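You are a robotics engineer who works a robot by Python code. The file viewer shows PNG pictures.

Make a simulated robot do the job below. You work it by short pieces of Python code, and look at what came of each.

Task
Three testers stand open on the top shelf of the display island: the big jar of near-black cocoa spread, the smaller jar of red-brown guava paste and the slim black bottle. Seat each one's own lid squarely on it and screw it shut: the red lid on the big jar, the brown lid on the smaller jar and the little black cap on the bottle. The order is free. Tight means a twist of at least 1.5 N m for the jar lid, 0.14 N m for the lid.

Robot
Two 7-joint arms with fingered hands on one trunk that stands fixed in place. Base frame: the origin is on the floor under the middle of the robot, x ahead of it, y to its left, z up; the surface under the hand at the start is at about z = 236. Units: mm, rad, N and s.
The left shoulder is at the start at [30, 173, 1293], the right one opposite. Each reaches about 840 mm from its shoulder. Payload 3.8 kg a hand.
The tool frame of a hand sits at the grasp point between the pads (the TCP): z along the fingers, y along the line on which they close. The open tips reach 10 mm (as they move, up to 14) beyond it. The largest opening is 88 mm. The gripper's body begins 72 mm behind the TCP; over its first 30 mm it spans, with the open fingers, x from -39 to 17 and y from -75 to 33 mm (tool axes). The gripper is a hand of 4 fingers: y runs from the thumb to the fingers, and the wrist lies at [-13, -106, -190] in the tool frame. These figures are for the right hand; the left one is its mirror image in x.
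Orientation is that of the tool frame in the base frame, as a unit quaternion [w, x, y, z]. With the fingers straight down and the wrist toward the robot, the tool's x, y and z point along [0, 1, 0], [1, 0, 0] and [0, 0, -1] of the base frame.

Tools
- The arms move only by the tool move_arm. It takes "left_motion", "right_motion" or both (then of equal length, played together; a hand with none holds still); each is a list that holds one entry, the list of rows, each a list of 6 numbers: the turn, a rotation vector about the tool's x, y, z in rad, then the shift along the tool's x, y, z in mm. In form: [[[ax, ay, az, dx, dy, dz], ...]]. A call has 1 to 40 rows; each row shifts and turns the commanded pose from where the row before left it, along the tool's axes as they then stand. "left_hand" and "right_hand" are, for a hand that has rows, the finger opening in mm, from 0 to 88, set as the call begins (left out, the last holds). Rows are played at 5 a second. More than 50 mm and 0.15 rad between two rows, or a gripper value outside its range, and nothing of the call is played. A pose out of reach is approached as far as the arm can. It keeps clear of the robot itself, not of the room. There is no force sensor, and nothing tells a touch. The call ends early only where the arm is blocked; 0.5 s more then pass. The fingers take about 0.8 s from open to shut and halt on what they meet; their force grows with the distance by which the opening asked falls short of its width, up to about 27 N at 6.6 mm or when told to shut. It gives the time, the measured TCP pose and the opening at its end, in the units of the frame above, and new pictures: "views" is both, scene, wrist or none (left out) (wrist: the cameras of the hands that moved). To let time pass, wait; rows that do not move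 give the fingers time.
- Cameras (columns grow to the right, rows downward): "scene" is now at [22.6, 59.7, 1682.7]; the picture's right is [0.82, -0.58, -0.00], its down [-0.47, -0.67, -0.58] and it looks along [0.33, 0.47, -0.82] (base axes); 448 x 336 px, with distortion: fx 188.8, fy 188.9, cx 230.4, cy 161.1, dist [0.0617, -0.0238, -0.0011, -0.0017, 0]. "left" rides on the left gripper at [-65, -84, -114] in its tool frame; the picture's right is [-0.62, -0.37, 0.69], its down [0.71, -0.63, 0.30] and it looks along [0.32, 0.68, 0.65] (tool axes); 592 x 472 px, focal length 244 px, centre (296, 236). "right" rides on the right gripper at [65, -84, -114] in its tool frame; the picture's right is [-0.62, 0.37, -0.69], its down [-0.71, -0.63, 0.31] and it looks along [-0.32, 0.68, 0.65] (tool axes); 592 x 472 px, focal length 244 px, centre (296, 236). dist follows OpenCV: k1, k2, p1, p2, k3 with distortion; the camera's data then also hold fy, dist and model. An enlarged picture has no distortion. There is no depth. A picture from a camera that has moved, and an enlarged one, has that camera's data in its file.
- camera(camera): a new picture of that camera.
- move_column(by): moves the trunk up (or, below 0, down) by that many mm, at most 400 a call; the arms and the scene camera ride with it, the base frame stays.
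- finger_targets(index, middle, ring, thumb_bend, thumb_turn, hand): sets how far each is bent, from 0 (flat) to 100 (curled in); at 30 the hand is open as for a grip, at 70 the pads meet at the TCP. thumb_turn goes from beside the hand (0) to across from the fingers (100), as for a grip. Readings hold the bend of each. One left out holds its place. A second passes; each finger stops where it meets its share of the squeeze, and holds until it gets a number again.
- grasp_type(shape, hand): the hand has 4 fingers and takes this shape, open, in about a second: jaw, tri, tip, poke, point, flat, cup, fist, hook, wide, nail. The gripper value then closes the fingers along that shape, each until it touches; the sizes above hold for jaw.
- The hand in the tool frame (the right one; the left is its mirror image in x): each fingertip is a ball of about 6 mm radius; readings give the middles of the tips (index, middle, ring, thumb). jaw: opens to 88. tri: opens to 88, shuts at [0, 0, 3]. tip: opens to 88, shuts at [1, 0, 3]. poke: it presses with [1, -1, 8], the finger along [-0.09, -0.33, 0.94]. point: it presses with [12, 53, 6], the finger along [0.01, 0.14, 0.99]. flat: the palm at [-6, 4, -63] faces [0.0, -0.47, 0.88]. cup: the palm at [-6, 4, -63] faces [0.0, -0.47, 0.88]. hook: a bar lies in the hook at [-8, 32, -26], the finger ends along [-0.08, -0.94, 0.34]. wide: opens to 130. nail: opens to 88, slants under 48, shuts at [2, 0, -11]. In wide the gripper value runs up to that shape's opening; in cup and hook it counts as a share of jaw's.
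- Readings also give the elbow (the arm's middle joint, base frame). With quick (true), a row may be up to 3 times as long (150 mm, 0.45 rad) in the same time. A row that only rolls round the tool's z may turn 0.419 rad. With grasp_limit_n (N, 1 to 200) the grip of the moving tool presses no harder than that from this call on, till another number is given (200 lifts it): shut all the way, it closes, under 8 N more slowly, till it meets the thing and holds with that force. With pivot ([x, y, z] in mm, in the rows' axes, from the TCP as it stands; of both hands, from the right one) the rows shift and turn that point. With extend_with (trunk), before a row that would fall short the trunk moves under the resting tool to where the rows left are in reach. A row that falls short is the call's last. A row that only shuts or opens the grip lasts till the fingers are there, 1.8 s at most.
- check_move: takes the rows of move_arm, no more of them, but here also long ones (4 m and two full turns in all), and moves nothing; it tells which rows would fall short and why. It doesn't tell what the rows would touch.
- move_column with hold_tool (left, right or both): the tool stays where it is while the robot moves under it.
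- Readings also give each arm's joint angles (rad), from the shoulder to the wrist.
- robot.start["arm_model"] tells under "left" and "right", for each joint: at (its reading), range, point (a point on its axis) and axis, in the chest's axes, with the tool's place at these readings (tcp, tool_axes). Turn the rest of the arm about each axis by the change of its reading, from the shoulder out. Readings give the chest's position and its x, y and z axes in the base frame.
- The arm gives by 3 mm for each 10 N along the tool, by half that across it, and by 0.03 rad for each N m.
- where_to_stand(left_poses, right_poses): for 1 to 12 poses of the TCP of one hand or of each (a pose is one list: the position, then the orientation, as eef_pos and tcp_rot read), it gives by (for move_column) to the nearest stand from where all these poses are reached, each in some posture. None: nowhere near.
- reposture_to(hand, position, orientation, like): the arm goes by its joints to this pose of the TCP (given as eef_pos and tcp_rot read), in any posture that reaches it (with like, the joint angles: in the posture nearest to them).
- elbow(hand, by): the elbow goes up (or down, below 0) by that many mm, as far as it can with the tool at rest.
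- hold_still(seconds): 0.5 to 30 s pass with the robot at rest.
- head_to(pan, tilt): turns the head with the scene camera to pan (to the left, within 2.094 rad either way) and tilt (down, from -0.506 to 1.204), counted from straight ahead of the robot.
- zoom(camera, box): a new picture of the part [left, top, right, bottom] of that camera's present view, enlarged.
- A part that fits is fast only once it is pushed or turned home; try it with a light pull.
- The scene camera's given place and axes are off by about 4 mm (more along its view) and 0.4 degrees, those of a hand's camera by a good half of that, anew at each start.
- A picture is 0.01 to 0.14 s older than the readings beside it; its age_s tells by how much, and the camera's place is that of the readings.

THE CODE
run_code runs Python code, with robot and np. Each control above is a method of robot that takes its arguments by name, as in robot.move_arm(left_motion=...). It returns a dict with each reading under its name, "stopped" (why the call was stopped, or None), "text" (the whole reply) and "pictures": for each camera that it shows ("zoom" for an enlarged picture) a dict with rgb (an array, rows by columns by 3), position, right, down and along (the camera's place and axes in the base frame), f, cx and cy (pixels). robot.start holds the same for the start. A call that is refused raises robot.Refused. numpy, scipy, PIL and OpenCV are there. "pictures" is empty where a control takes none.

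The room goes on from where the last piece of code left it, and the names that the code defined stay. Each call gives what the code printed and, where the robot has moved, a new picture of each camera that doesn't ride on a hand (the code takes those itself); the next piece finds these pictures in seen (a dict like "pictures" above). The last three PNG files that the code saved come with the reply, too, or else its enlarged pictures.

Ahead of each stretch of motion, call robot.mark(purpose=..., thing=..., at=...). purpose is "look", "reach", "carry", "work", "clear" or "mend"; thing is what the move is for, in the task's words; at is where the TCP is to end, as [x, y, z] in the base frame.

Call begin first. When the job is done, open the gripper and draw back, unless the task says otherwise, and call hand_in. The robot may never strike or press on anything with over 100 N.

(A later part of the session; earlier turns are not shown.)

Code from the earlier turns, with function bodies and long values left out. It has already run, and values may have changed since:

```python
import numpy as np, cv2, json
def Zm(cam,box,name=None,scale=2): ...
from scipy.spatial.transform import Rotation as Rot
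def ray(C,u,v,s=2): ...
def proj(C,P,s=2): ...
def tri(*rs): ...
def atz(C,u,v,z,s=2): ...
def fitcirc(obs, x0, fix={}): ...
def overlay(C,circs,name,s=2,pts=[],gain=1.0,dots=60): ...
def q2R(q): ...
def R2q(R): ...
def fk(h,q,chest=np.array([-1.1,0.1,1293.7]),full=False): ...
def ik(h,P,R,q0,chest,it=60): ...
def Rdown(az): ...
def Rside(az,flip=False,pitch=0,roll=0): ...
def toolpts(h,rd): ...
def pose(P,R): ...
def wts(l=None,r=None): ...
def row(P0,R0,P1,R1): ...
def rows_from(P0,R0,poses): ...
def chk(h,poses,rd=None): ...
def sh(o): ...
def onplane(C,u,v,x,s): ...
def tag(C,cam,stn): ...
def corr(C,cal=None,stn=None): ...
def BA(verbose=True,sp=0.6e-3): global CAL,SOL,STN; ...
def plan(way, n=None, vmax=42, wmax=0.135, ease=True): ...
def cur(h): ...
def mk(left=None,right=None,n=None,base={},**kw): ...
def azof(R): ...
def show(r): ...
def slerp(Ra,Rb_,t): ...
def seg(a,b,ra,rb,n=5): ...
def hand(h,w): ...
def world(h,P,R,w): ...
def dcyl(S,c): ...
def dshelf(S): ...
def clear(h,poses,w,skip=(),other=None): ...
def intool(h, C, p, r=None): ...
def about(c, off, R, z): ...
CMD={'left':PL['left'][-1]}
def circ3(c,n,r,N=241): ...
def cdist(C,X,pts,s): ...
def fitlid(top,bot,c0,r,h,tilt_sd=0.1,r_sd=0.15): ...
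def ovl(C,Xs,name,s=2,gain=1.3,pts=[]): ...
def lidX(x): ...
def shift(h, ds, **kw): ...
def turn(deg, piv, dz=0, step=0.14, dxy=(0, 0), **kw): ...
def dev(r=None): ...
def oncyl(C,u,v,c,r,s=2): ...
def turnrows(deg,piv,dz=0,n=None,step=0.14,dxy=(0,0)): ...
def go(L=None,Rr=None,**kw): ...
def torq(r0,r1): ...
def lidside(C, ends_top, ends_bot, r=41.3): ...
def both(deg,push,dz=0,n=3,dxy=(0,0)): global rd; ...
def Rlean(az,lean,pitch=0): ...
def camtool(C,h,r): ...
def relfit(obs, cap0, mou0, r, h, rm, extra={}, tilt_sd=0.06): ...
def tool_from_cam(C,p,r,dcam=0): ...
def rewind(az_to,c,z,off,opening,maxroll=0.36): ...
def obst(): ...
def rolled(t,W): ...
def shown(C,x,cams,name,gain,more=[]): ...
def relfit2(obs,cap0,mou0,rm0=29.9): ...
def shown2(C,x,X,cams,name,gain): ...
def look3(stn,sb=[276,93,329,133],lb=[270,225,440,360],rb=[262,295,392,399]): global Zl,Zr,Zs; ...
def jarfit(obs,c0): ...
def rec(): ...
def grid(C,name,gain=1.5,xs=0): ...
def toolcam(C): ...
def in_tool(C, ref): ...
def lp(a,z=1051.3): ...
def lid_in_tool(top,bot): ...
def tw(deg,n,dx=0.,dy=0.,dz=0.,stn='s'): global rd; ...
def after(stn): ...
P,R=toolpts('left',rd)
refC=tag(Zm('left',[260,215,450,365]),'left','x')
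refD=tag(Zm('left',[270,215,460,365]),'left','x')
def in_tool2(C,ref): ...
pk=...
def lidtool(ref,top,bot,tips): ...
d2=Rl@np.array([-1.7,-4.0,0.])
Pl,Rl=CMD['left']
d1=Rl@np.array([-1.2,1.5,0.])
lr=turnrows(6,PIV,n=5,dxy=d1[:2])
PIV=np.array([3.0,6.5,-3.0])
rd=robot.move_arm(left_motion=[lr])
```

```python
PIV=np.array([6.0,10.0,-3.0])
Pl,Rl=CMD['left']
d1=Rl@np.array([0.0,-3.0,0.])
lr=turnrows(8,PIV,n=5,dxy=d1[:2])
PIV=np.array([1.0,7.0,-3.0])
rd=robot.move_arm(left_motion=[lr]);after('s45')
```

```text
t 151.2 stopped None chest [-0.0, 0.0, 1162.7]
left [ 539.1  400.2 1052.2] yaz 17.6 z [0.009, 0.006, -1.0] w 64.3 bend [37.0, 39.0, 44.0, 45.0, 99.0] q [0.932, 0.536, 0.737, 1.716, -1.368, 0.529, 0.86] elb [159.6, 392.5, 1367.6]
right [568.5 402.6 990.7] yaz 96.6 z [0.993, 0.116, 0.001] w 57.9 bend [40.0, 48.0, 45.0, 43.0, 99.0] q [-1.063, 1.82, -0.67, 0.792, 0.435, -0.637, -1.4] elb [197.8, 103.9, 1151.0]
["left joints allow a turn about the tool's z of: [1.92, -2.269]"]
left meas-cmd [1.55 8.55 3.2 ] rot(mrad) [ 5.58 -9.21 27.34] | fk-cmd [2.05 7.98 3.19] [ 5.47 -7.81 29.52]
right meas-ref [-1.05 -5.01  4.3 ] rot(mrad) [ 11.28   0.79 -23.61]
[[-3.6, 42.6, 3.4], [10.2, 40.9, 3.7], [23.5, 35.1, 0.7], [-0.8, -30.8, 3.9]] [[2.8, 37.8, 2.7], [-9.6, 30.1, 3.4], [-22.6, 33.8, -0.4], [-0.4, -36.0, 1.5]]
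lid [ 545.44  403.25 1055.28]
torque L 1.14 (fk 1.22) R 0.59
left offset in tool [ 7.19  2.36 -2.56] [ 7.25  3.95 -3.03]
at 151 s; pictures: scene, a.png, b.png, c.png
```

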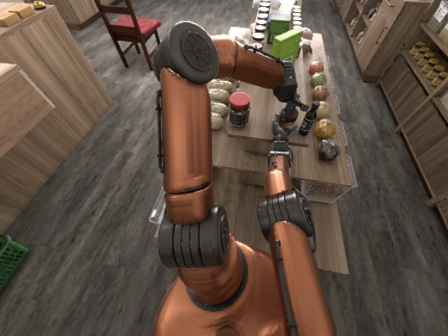

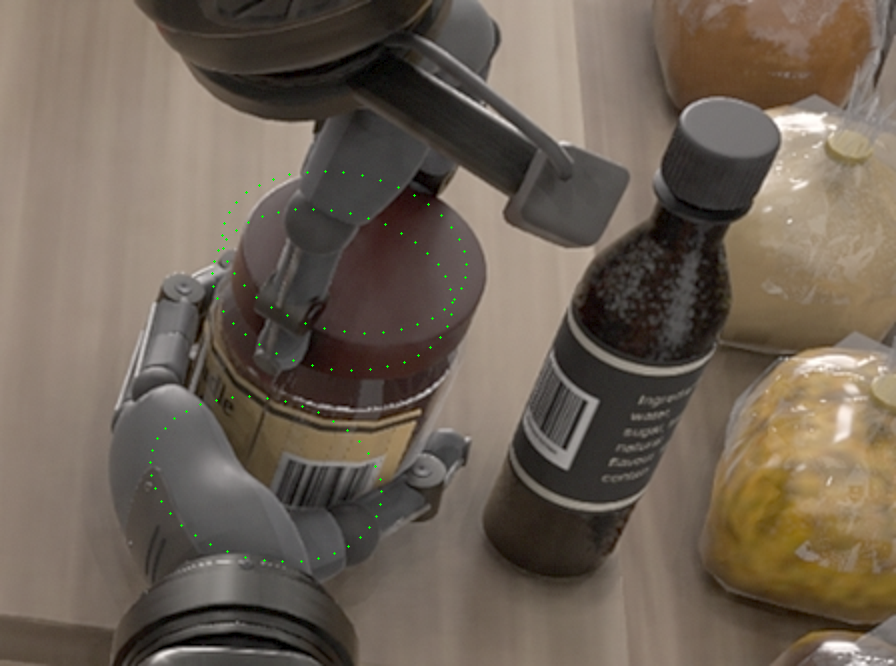

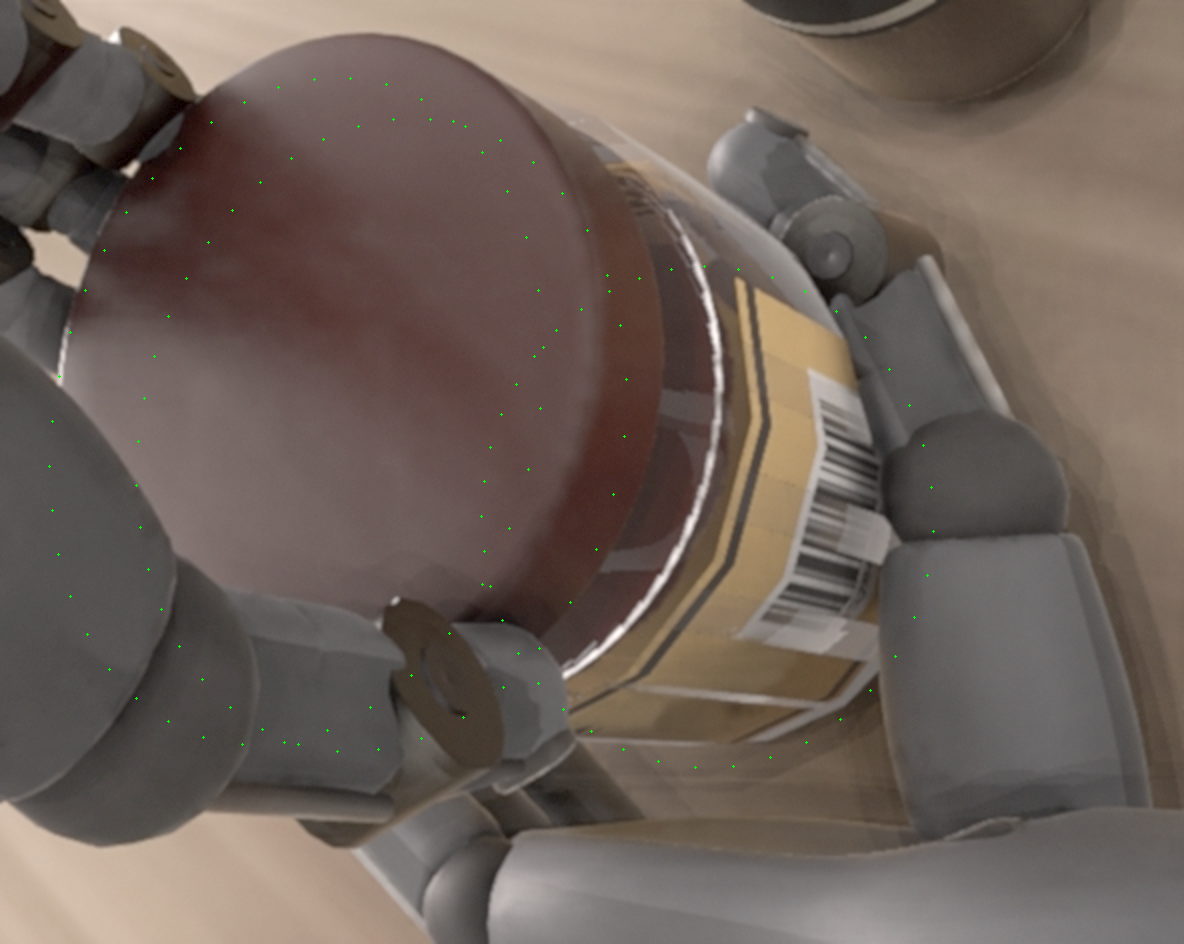

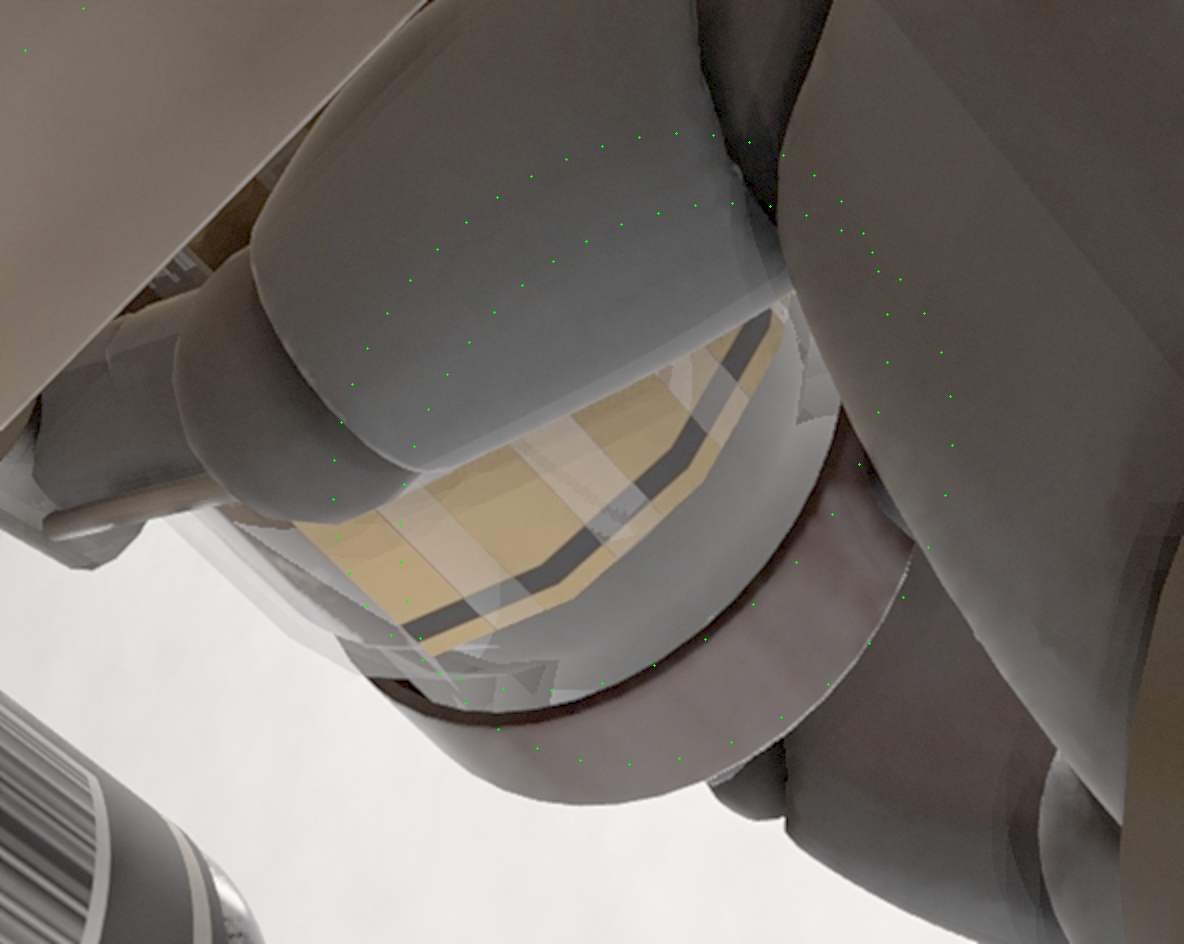

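```python
Pc,Rc_=CMD['left']
PIV=np.array([6.5,1.0,-3.0])
Re=Rdown(58);Pe=about(np.array([551.5,405.3])-[1.3,0.3],PIV,Re,1049.6)
R1=Rdown(24);P1=about(np.array([551.0,404.5])-[1.3,0.3],[1,3],R1,1050.5)
LA=[(Pc+(P1-Pc)*t,slerp(Rc_,R1,t)) for t in (.5,1)]+[(P1,R1)]+[(P1+(Pe-P1)*t,slerp(R1,Re,t)) for t in (.2,.4,.6,.8,1)]
assert np.linalg.norm(np.array(rows_from(Pc,Rc_,LA))[:,:3],axis=1).max()<0.149
robot.mark(purpose='mend',thing='brown lid',at=[float(v) for v in Pe])
rd=go(LA,left_hand=87);print(rd['left_grip_width'],rd['left_bend']);after('s46')
```

```text
81.0 [31.0, 31.0, 31.0, 36.0, 97.0]
t 153.3 stopped None chest [-1.0, -0.8, 1162.3]
left [ 556.2  400.1 1050.5] yaz 57.8 z [0.002, -0.001, -1.0] w 81.0 bend [31.0, 31.0, 31.0, 36.0, 97.0] q [0.621, 0.63, 0.562, 1.576, -1.508, 1.002, 1.628] elb [216.2, 359.8, 1355.1]
right [570.8 405.  988.4] yaz 97.7 z [0.991, 0.134, -0.002] w 59.4 bend [39.0, 46.0, 45.0, 43.0, 100.0] q [-1.049, 1.829, -0.677, 0.766, 0.394, -0.616, -1.384] elb [199.3, 101.7, 1145.8]
["left joints allow a turn about the tool's z of: [2.269, -1.396]"]
left meas-cmd [ 1.02 -0.61  0.9 ] rot(mrad) [-0.55 -1.92 -2.76] | fk-cmd [-0.14 -0.27 -0.37] [-1.81  0.64 -3.32]
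right meas-ref [ 1.25 -2.61  2.  ] rot(mrad) [-7.15  0.92 -5.17]
[[-4.3, 48.6, 1.9], [8.7, 49.1, 3.0], [23.4, 50.3, 0.0], [-0.3, -48.8, 1.2]] [[3.8, 39.9, 2.3], [-8.9, 32.5, 3.6], [-22.6, 33.8, -0.4], [-0.3, -34.8, 2.3]]
lid [ 551.22  404.41 1053.49]
torque L 0.14 (fk 0.12) R -0.03
left offset in tool [-0.45 -1.62 -0.3 ] [ 0.45 -0.48  0.47]
at 153 s; pictures: scene, a.png, b.png, c.png
```

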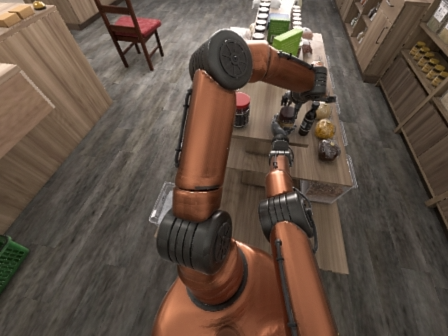

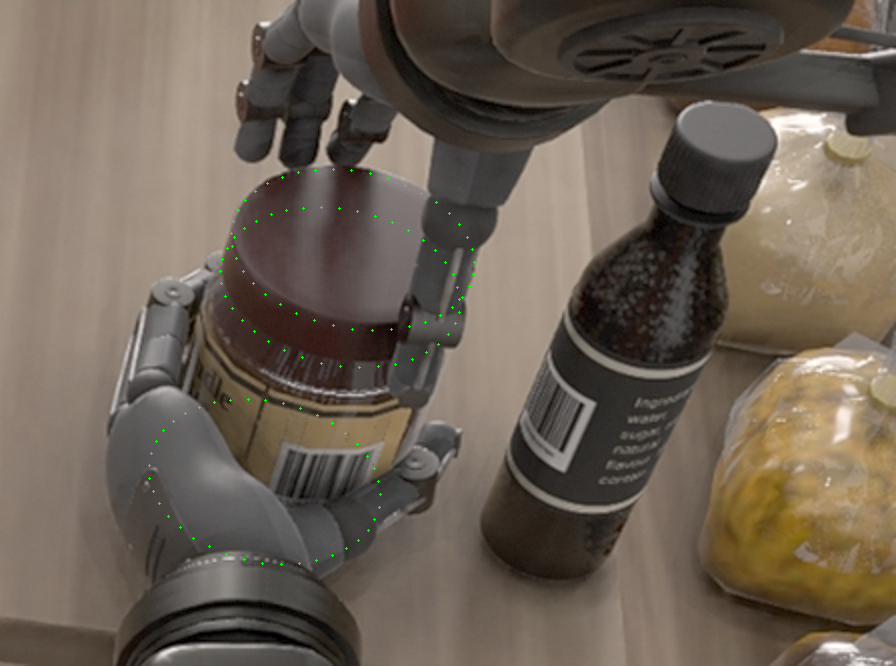

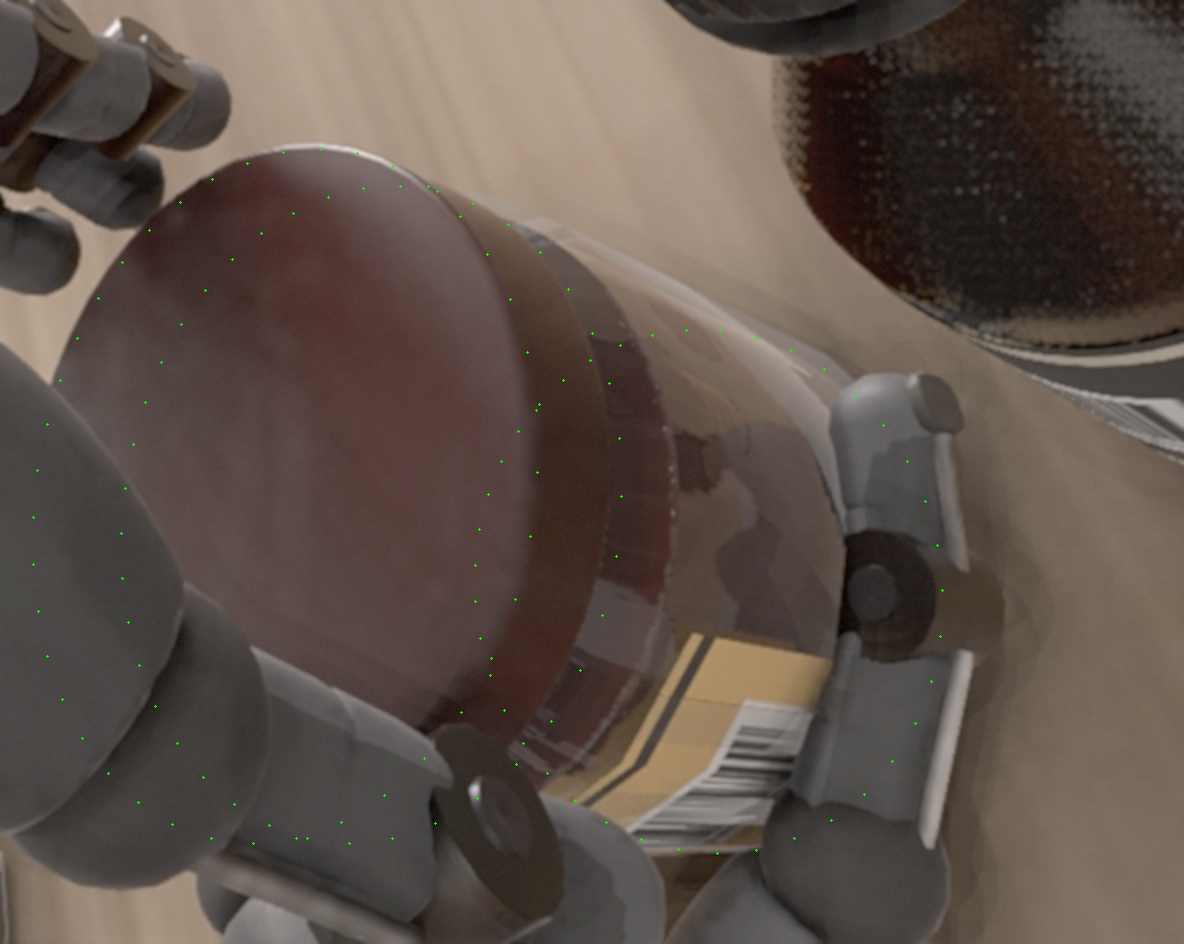

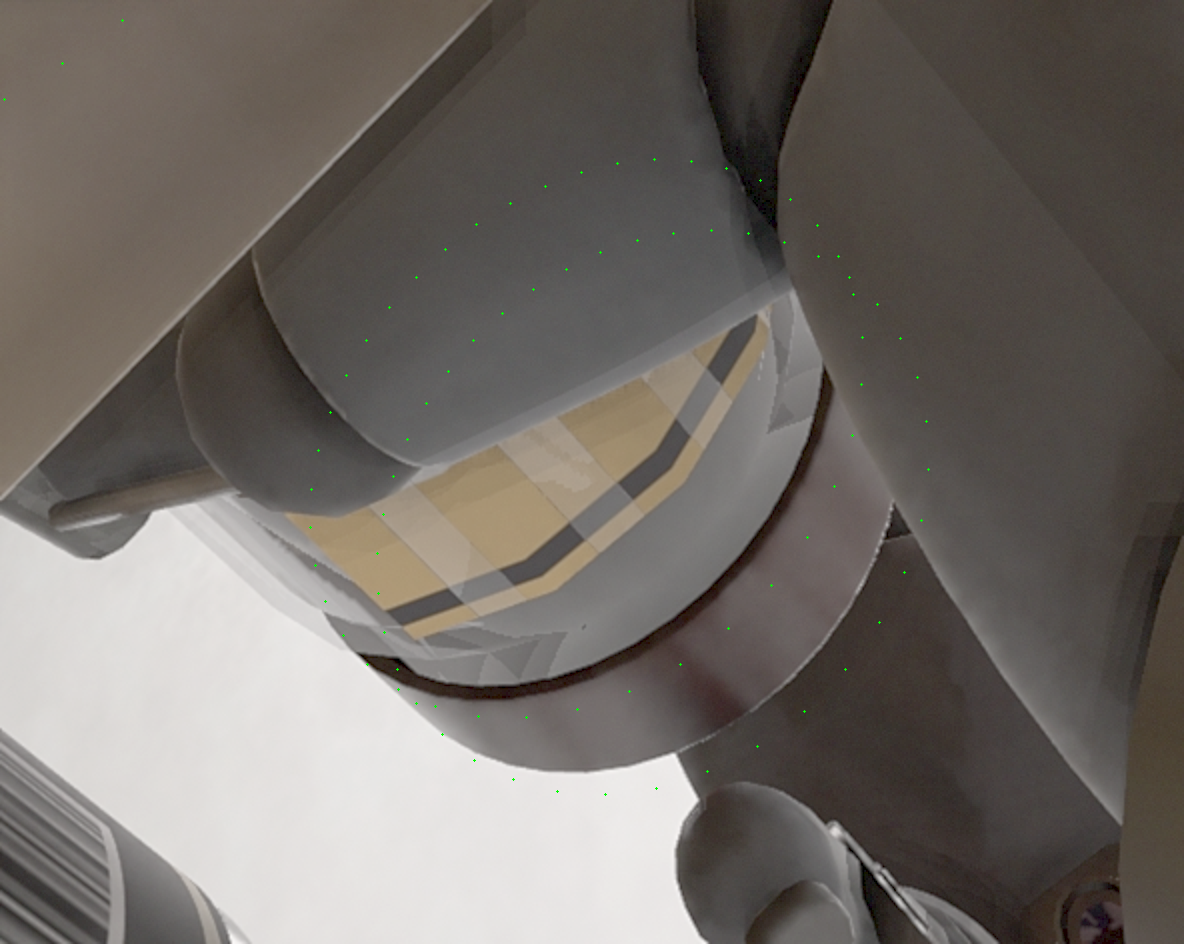

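```python
robot.mark(purpose='work',thing='brown lid',at=[float(v) for v in CMD['left'][0]])
Pl,Rl=CMD['left']
rd=go([(Pl+Rl@np.array([0.5,0.0,0.3]),Rl)],left_hand=66,grasp_limit_n=200);print(rd['time'],rd['left_grip_width'],rd['left_bend'],rd['left_fingertips'])
rd=robot.move_arm(left_motion=[[[0.]*6]],left_hand=0);print(rd['time'],rd['left_grip_width'],rd['left_bend'],rd['left_fingertips']);dev()
PIV=np.array([6.0,8.0,-3.0])
Pl,Rl=CMD['left']
d1=Rl@np.array([0.,-11.0,0.]);d2=Rot.from_euler('z',-6,degrees=True).as_matrix()@Rl@np.array([0.8,-3.5,0.])
lr=turnrows(2,PIV,n=4,dxy=d1[:2])+turnrows(10,PIV,n=5,dxy=d2[:2])
PIV=np.array([5.0,5.0,-3.0])
rd=robot.move_arm(left_motion=[lr]);after('s47')
```

```text
154.4 64.4 [40.0, 39.0, 40.0, 41.0, 98.0] [[-5.3, 38.7, 3.3], [9.8, 39.7, 3.2], [23.2, 39.6, -0.2], [0.0, -39.8, 1.6]]
155.1 60.5 [42.0, 40.0, 44.0, 43.0, 98.0] [[-4.9, 35.9, 3.1], [9.2, 39.5, 3.4], [23.4, 34.4, -0.2], [-1.4, -37.5, 1.3]]
left meas-cmd [0.54 1.03 0.1 ] rot(mrad) [ 0.    0.   -2.76] | fk-cmd [ 0.3  -0.31 -0.78] [-2.27 -0.12 -6.  ]
right meas-ref [ 1.25 -2.31  2.4 ] rot(mrad) [-9.78 -2.1  -2.35]
t 157.4 stopped None chest [-0.9, -1.0, 1162.3]
left [ 547.7  395.6 1052.5] yaz 47.4 z [0.016, 0.013, -1.0] w 51.2 bend [40.0, 40.0, 45.0, 53.0, 96.0] q [0.675, 0.562, 0.572, 1.689, -1.559, 0.853, 1.552] elb [197.5, 364.1, 1368.2]
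right [569.3 404.  989.7] yaz 96.8 z [0.993, 0.119, 0.003] w 59.0 bend [39.0, 47.0, 45.0, 42.0, 99.0] q [-1.061, 1.824, -0.674, 0.784, 0.431, -0.628, -1.405] elb [197.1, 106.2, 1150.5]
["left joints allow a turn about the tool's z of: [2.269, -1.745]"]
left meas-cmd [3.65 6.18 3.2 ] rot(mrad) [ 12.94 -16.01  25.13] | fk-cmd [2.59 4.81 1.84] [ 13.43 -16.93  24.71]
right meas-ref [-0.25 -3.61  3.3 ] rot(mrad) [  3.02  -2.62 -20.79]
[[-4.3, 39.5, 2.9], [10.7, 40.2, 3.2], [23.8, 34.2, 0.5], [-6.1, -32.4, 2.8]] [[2.1, 40.1, 2.5], [-9.3, 30.9, 4.2], [-22.6, 33.8, -0.4], [-0.8, -35.1, 2.1]]
lid [ 547.35  402.62 1055.59]
torque L 1.07 (fk 1.06) R 0.49
left offset in tool [ 1.92  5.32 -2.5 ] [ 1.78  5.07 -1.64]
at 157 s; pictures: scene, a.png, b.png, c.png
```

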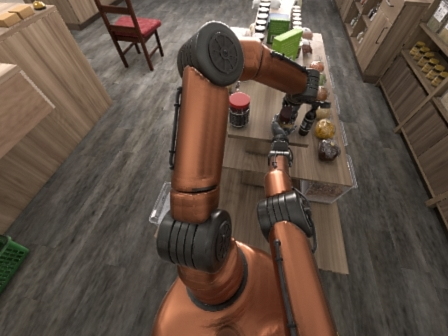

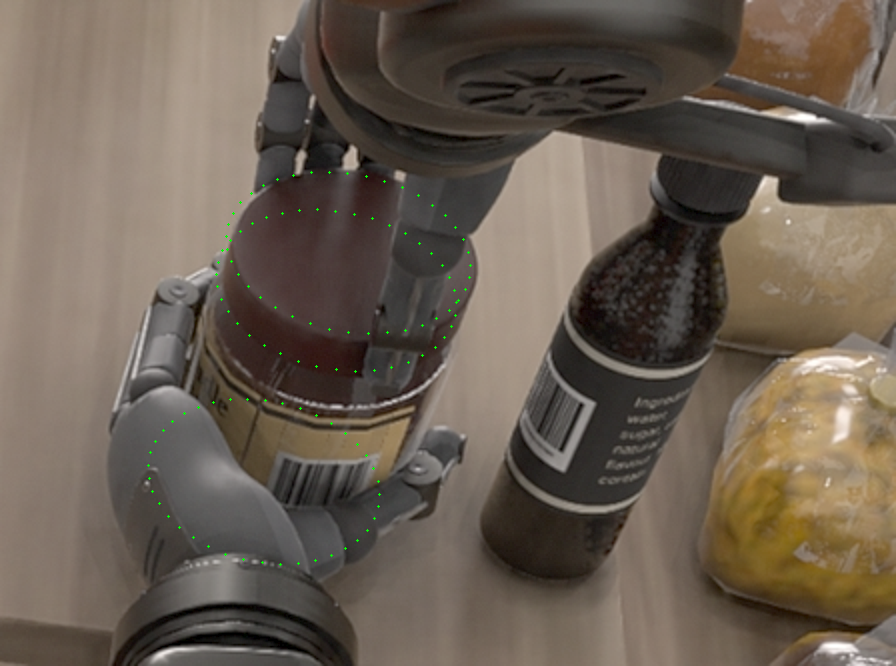

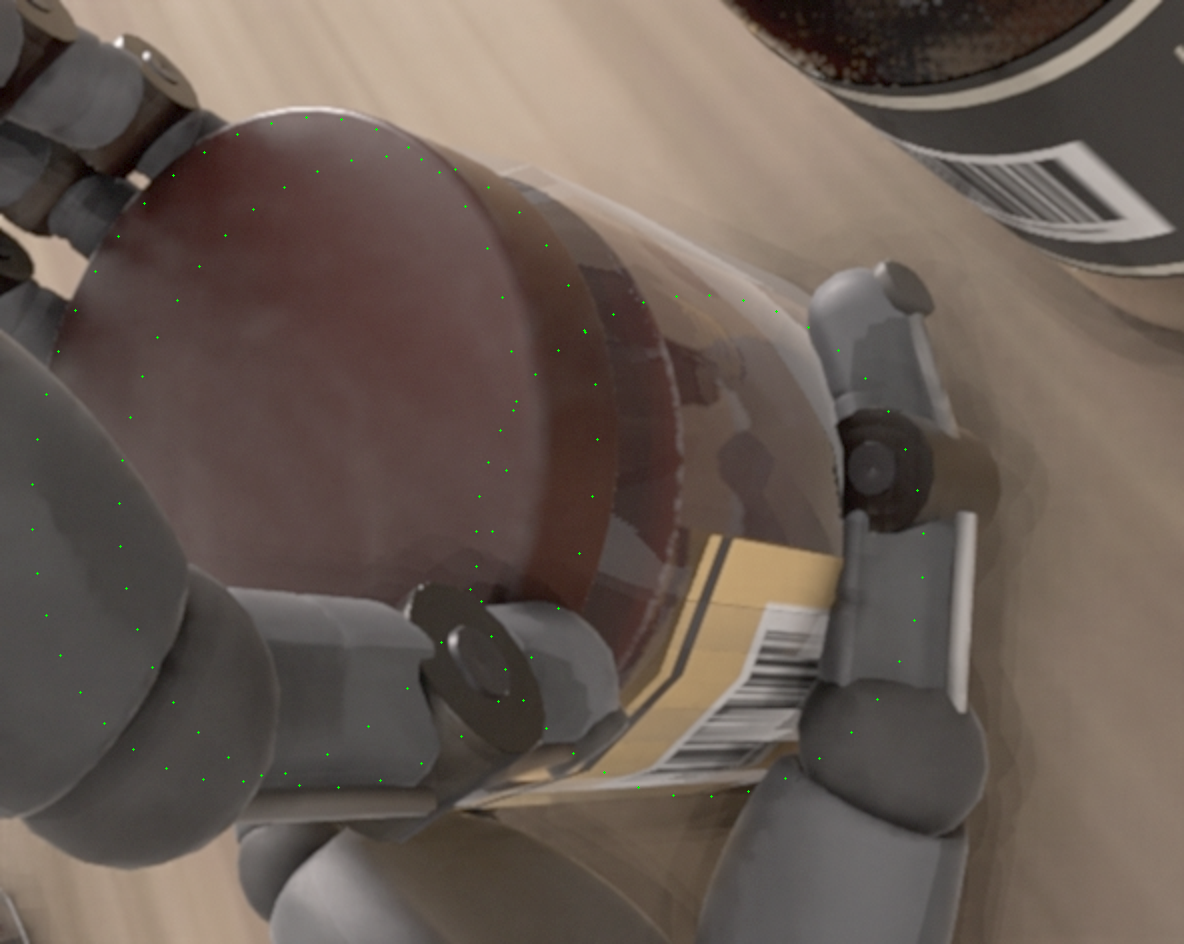

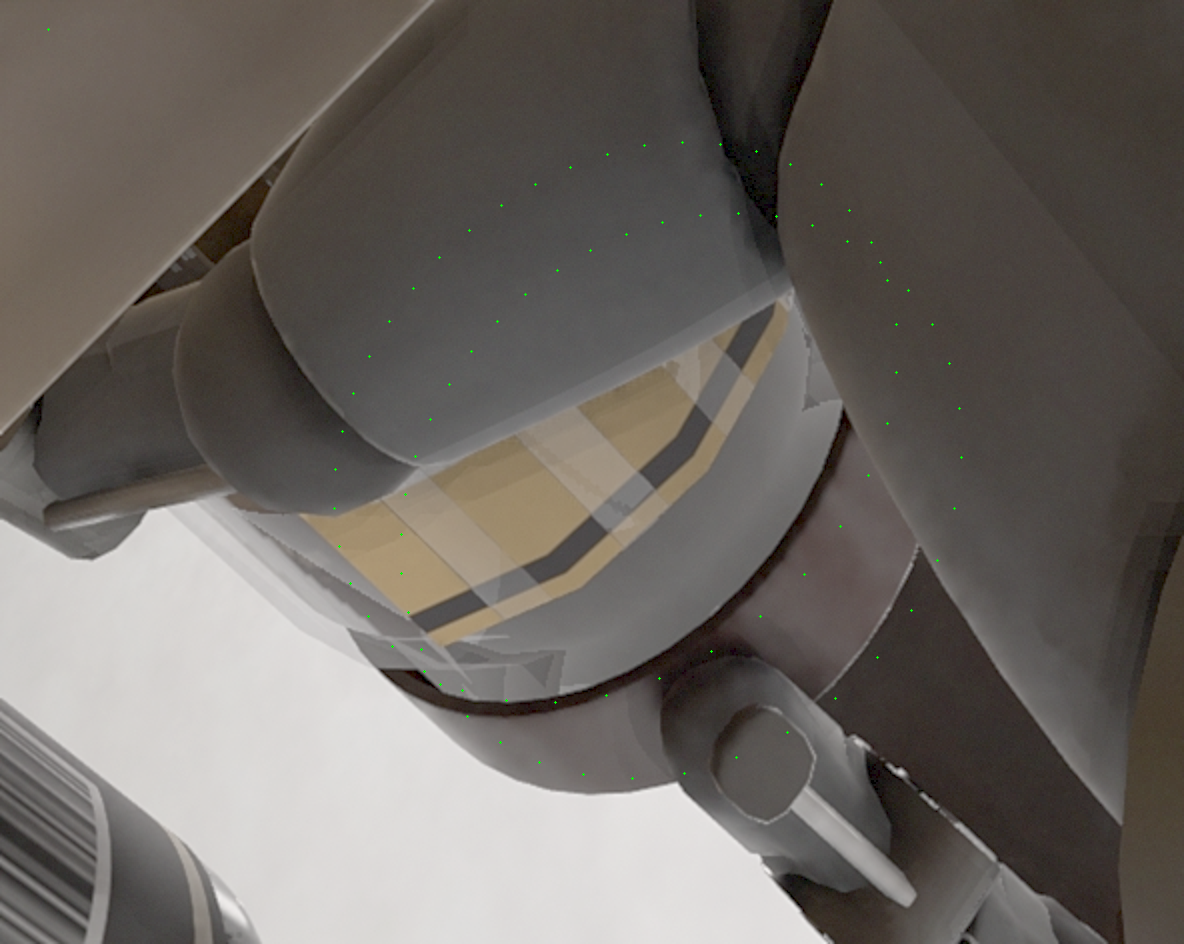

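```python
def step(deg,n,dx,dy,stn):
    global PIV,rd
    PIV=np.array([6.0,10.0,-3.0]);Pl,Rl=CMD['left']
    d=Rot.from_euler('z',-deg/2,degrees=True).as_matrix()@Rl@np.array([dx,dy,0.])
    lr=turnrows(deg,PIV,n=n,dxy=d[:2]);PIV=np.array([5.0,5.0,-3.0])
    rd=robot.move_arm(left_motion=[lr]);after(stn)
step(6,3,-0.8,0,'s48')
```

```text
t 158.5 stopped None chest [1.2, -0.5, 1161.8]
left [ 546.1  395.1 1052.3] yaz 41.8 z [0.015, 0.009, -1.0] w 50.8 bend [42.0, 40.0, 44.0, 53.0, 98.0] q [0.731, 0.55, 0.616, 1.709, -1.56, 0.792, 1.459] elb [187.5, 365.4, 1365.7]
right [568.  402.9 990.8] yaz 96.5 z [0.994, 0.113, 0.003] w 58.7 bend [40.0, 47.0, 45.0, 42.0, 100.0] q [-1.066, 1.82, -0.674, 0.789, 0.445, -0.627, -1.417] elb [198.0, 103.4, 1148.4]
["left joints allow a turn about the tool's z of: [2.269, -1.92]"]
left meas-cmd [2.67 5.93 3.  ] rot(mrad) [  8.46 -14.98  32.15] | fk-cmd [3.71 4.72 2.33] [  9.02 -15.34  32.  ]
right meas-ref [-1.55 -4.71  4.4 ] rot(mrad) [  3.02  -2.62 -26.43]
[[-7.4, 37.0, 2.8], [9.0, 39.0, 2.8], [24.9, 35.0, -0.9], [-4.9, -32.3, 3.7]] [[2.8, 39.7, 3.3], [-9.3, 30.9, 4.2], [-22.6, 33.8, -0.4], [-0.9, -34.5, 2.2]]
lid [ 546.44  402.13 1055.37]
torque L 1.31 (fk 1.30) R 0.68
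left offset in tool [ 2.88  4.2  -2.34] [ 1.44  5.64 -2.14]
at 158 s; pictures: scene, a.png, b.png, c.png
```

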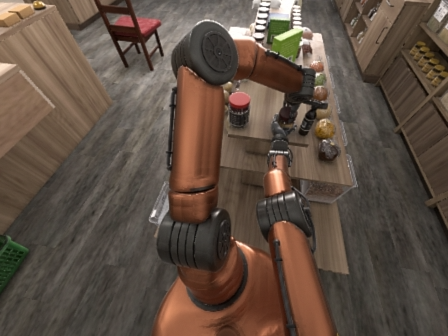

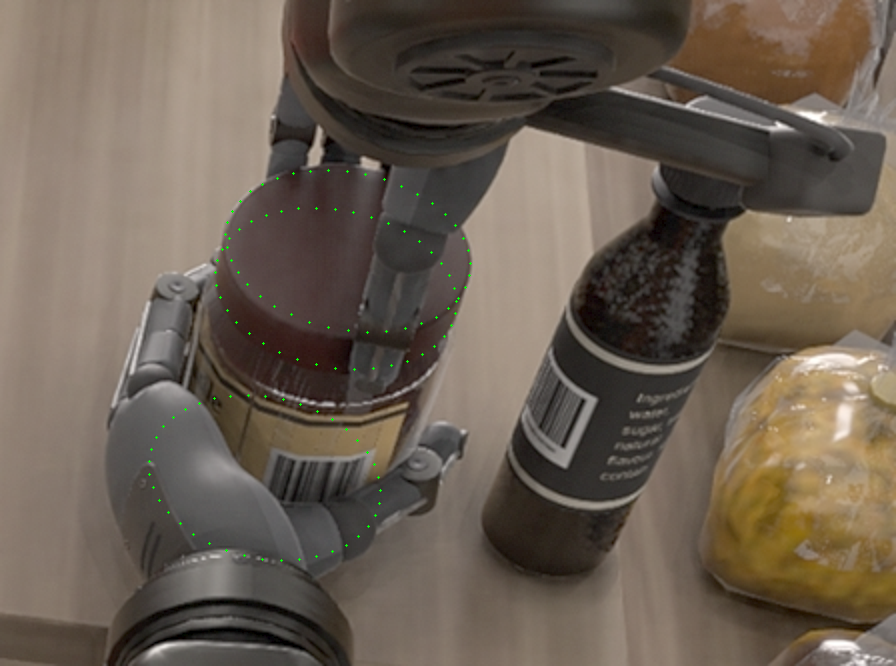

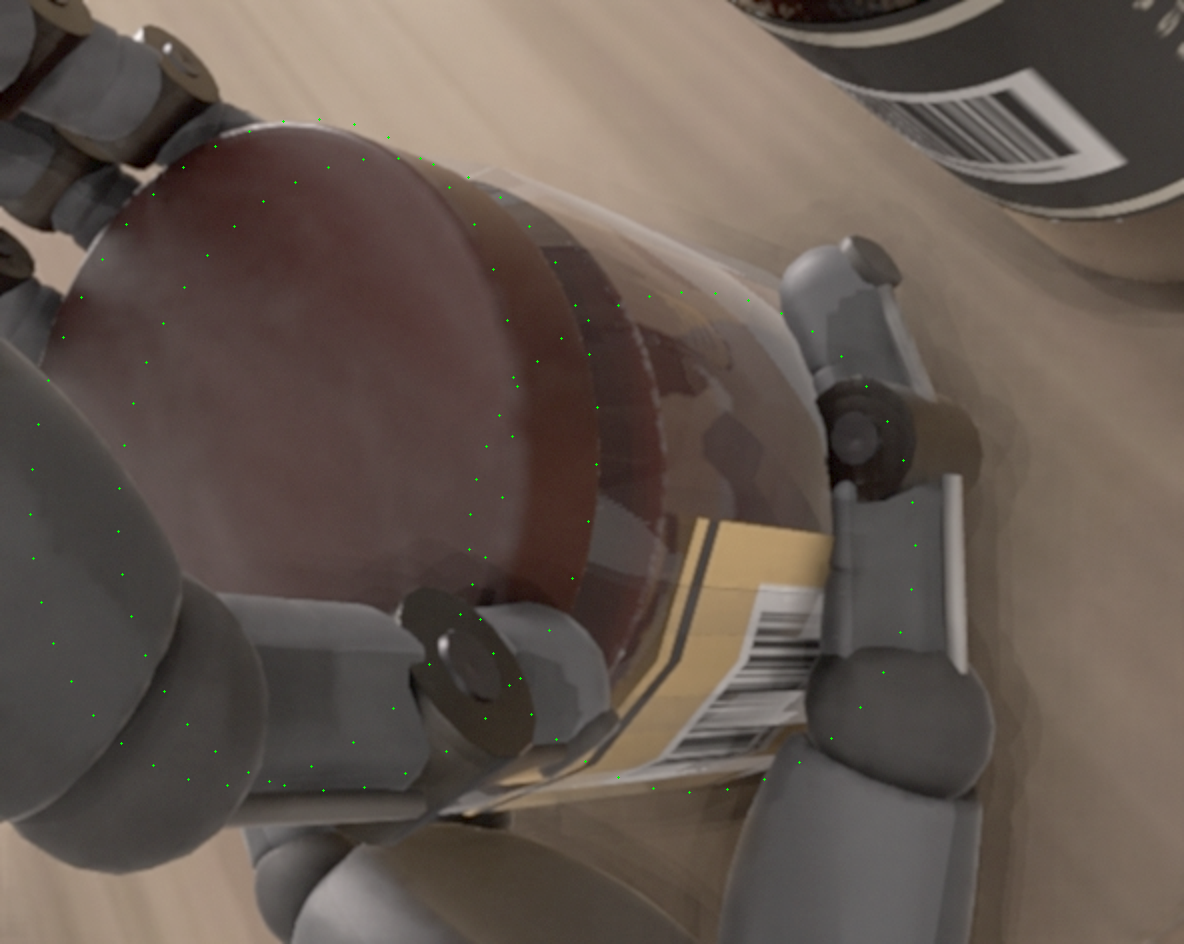

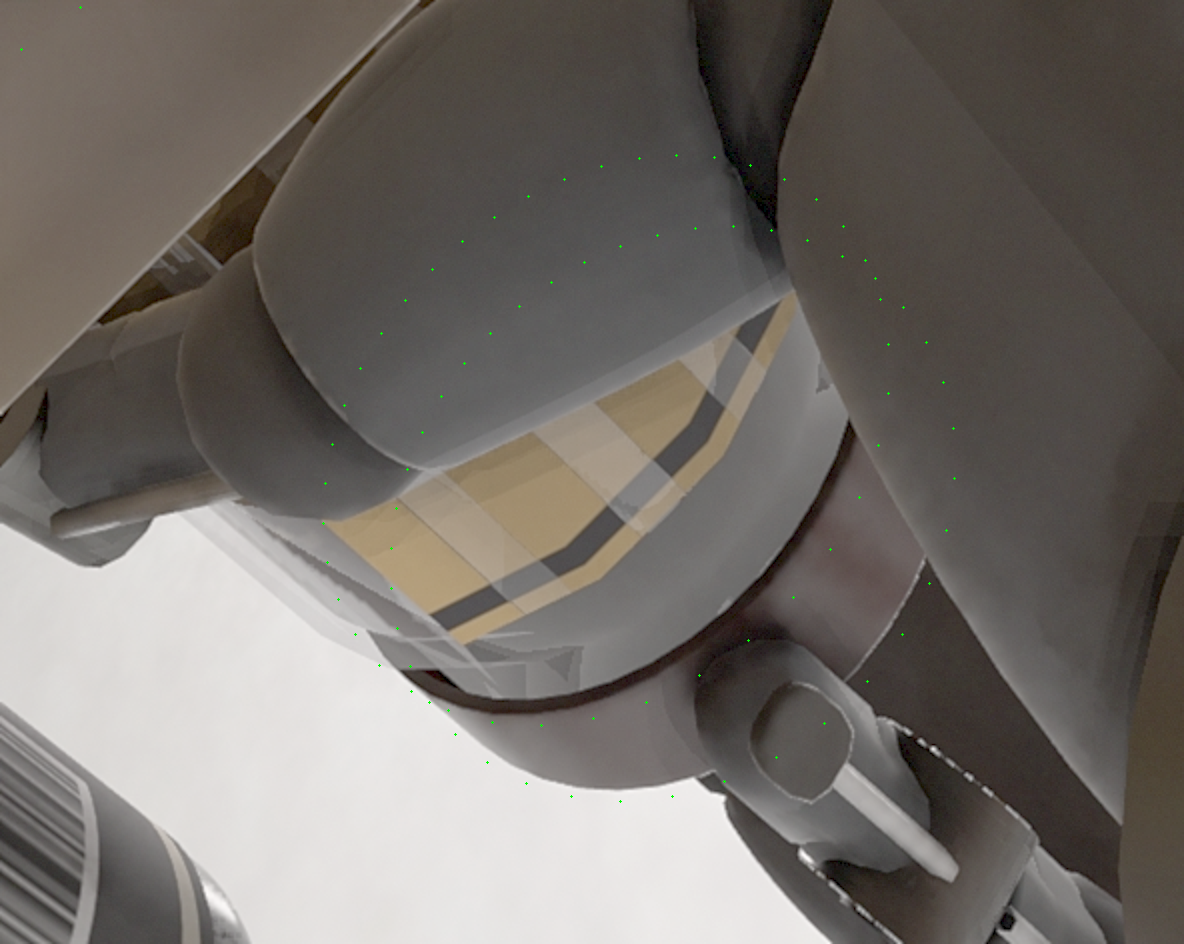

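```python
step(5,3,2.4,-1.0,'s49')
```

```text
t 159.4 stopped None chest [0.9, -0.3, 1161.8]
left [ 542.4  395.4 1054. ] yaz 36.6 z [0.013, 0.009, -1.0] w 51.5 bend [40.0, 39.0, 44.0, 52.0, 100.0] q [0.77, 0.532, 0.63, 1.724, -1.541, 0.721, 1.358] elb [179.4, 374.1, 1369.1]
right [567.9 402.9 990.9] yaz 96.6 z [0.993, 0.114, 0.0] w 58.7 bend [40.0, 47.0, 45.0, 42.0, 100.0] q [-1.066, 1.82, -0.674, 0.791, 0.442, -0.628, -1.414] elb [196.1, 104.1, 1151.4]
["left joints allow a turn about the tool's z of: [2.094, -1.92]"]
left meas-cmd [2.17 4.56 4.7 ] rot(mrad) [  8.73 -13.57  28.16] | fk-cmd [3.88 5.01 3.51] [  8.64 -13.43  28.65]
right meas-ref [-1.65 -4.71  4.5 ] rot(mrad) [  1.41   0.1  -25.02]
[[-7.6, 38.8, 2.7], [8.8, 40.0, 2.6], [23.0, 35.2, 0.1], [-1.0, -33.3, 2.7]] [[1.6, 38.9, 2.9], [-9.3, 30.9, 4.2], [-22.6, 33.8, -0.4], [-0.9, -34.5, 2.2]]
lid [ 543.39  402.37 1057.08]
torque L 1.17 (fk 1.19) R 0.63
left offset in tool [ 2.45  2.73 -4.06] [ 2.08  5.82 -3.32]
at 159 s; pictures: scene, a.png, b.png, c.png
```

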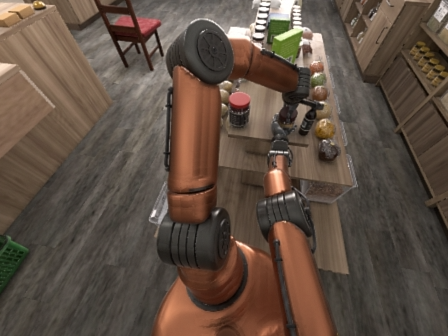

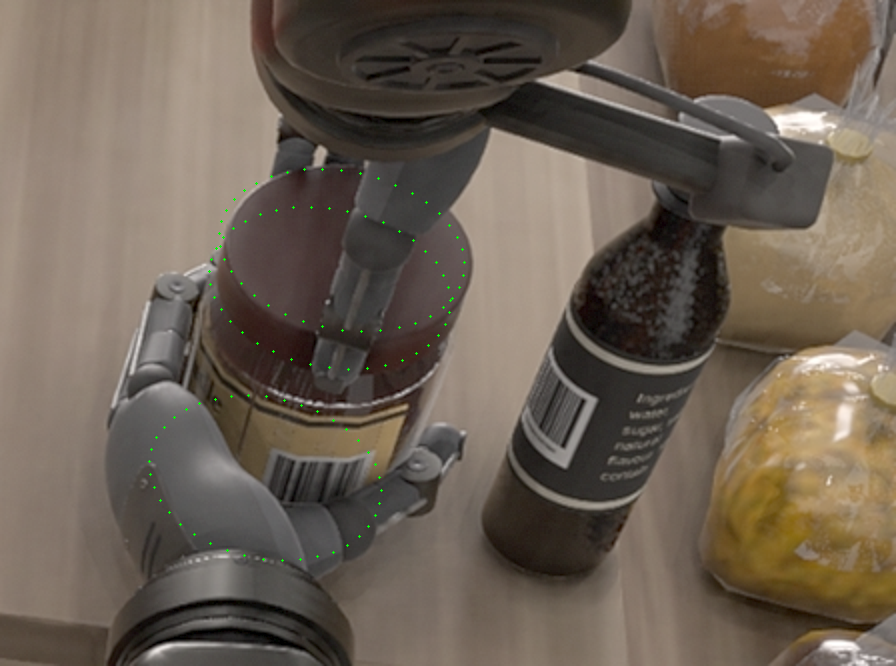

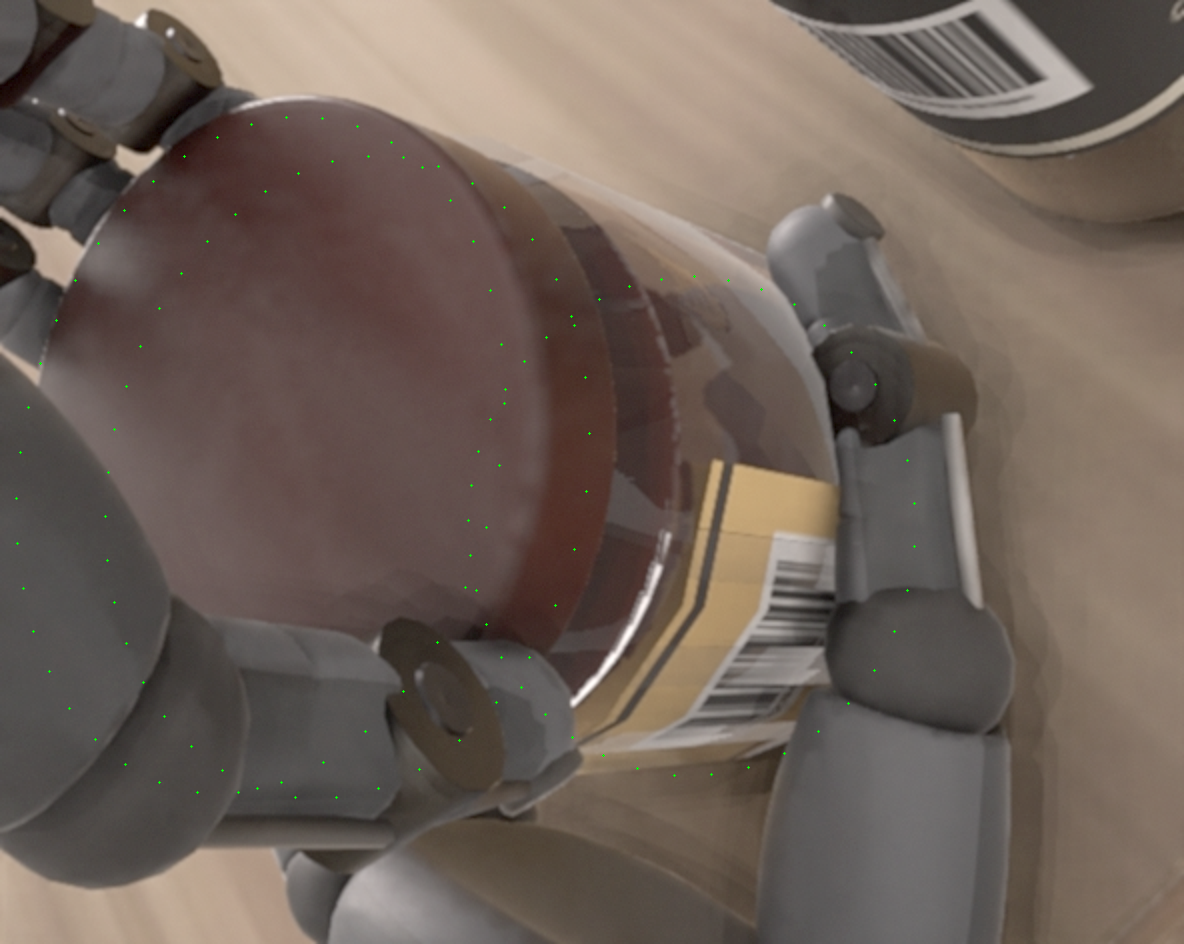

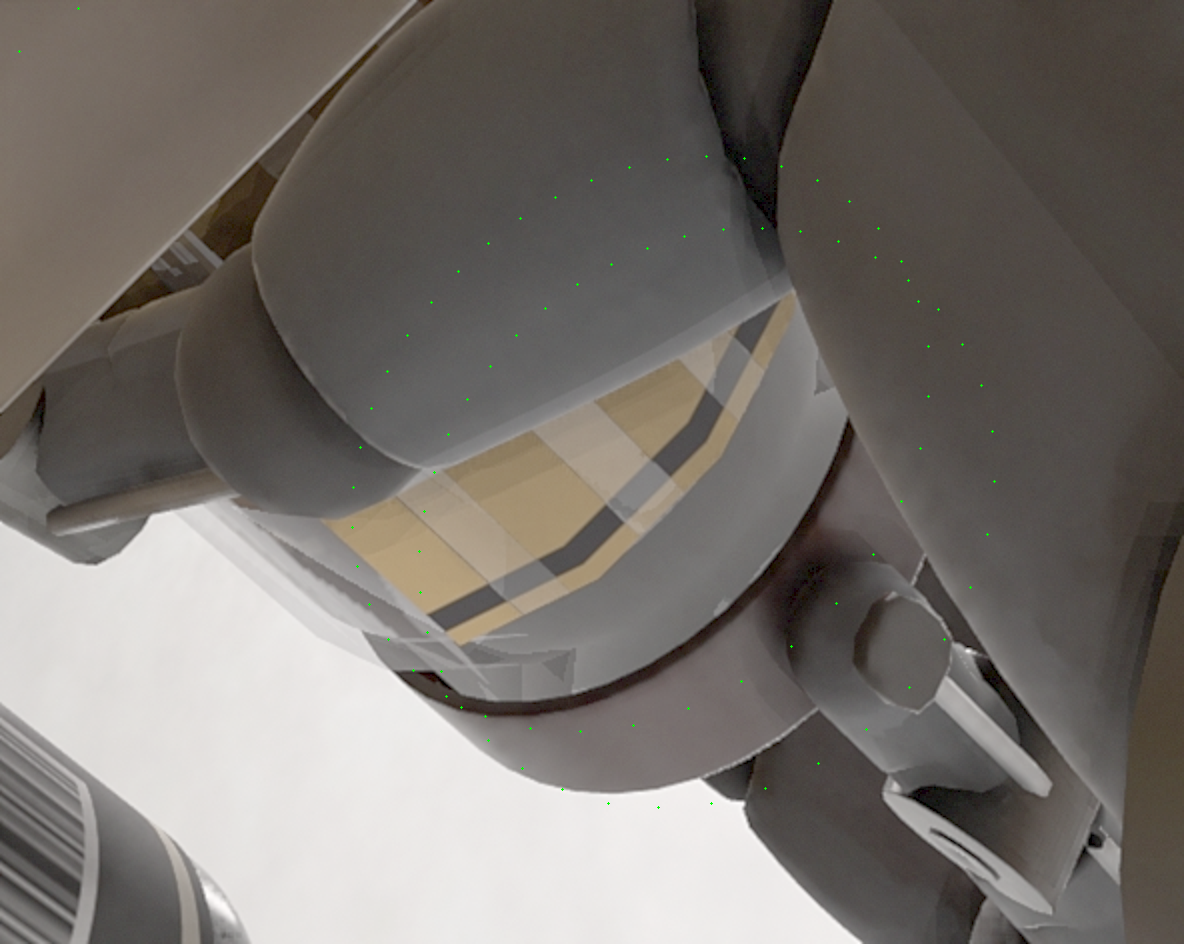

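```python
PIV=np.array([6.0,10.0,-3.0]);Pl,Rl=CMD['left']
d1=Rl@np.array([0,-6.5,0.]);d2=Rl@np.array([-0.3,10.0,0.])
lr=turnrows(-2,PIV,n=3,dxy=d1[:2],dz=1.0)+turnrows(0.01,PIV,n=2)+turnrows(3,PIV,n=4,dxy=d2[:2],dz=0.3)
PIV=np.array([4.0,5.0,-3.0])
rd=robot.move_arm(left_motion=[lr]);after('s50')
```

```text
t 161.6 stopped None chest [0.8, -0.1, 1161.8]
left [ 545.   396.  1051.9] yaz 34.9 z [0.003, 0.001, -1.0] w 52.0 bend [39.0, 39.0, 45.0, 52.0, 98.0] q [0.778, 0.539, 0.635, 1.705, -1.503, 0.707, 1.288] elb [179.8, 376.9, 1370.1]
right [569.1 404.1 989.1] yaz 97.1 z [0.992, 0.124, 0.0] w 59.3 bend [40.0, 47.0, 45.0, 42.0, 100.0] q [-1.058, 1.822, -0.672, 0.784, 0.415, -0.63, -1.391] elb [200.7, 103.0, 1148.6]
["left joints allow a turn about the tool's z of: [2.094, -1.92]"]
left meas-cmd [1.92 3.31 1.3 ] rot(mrad) [ 0.83 -2.7  15.4 ] | fk-cmd [2.43 4.16 1.59] [ 1.32 -1.49 15.37]
right meas-ref [-0.45 -3.51  2.7 ] rot(mrad) [  5.64   0.39 -15.14]
[[-6.4, 40.3, 3.2], [9.9, 41.3, 2.6], [23.3, 34.7, -0.7], [-2.8, -33.2, 2.6]] [[3.1, 39.7, 3.3], [-8.7, 31.0, 3.4], [-22.6, 33.8, -0.4], [-1.8, -34.8, 2.1]]
lid [ 546.81  402.14 1054.91]
torque L 0.75 (fk 0.75) R 0.30
left offset in tool [ 1.66  1.67 -0.7 ] [ 2.39  4.03 -1.48]
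at 162 s; pictures: scene, a.png, b.png, c.png
```

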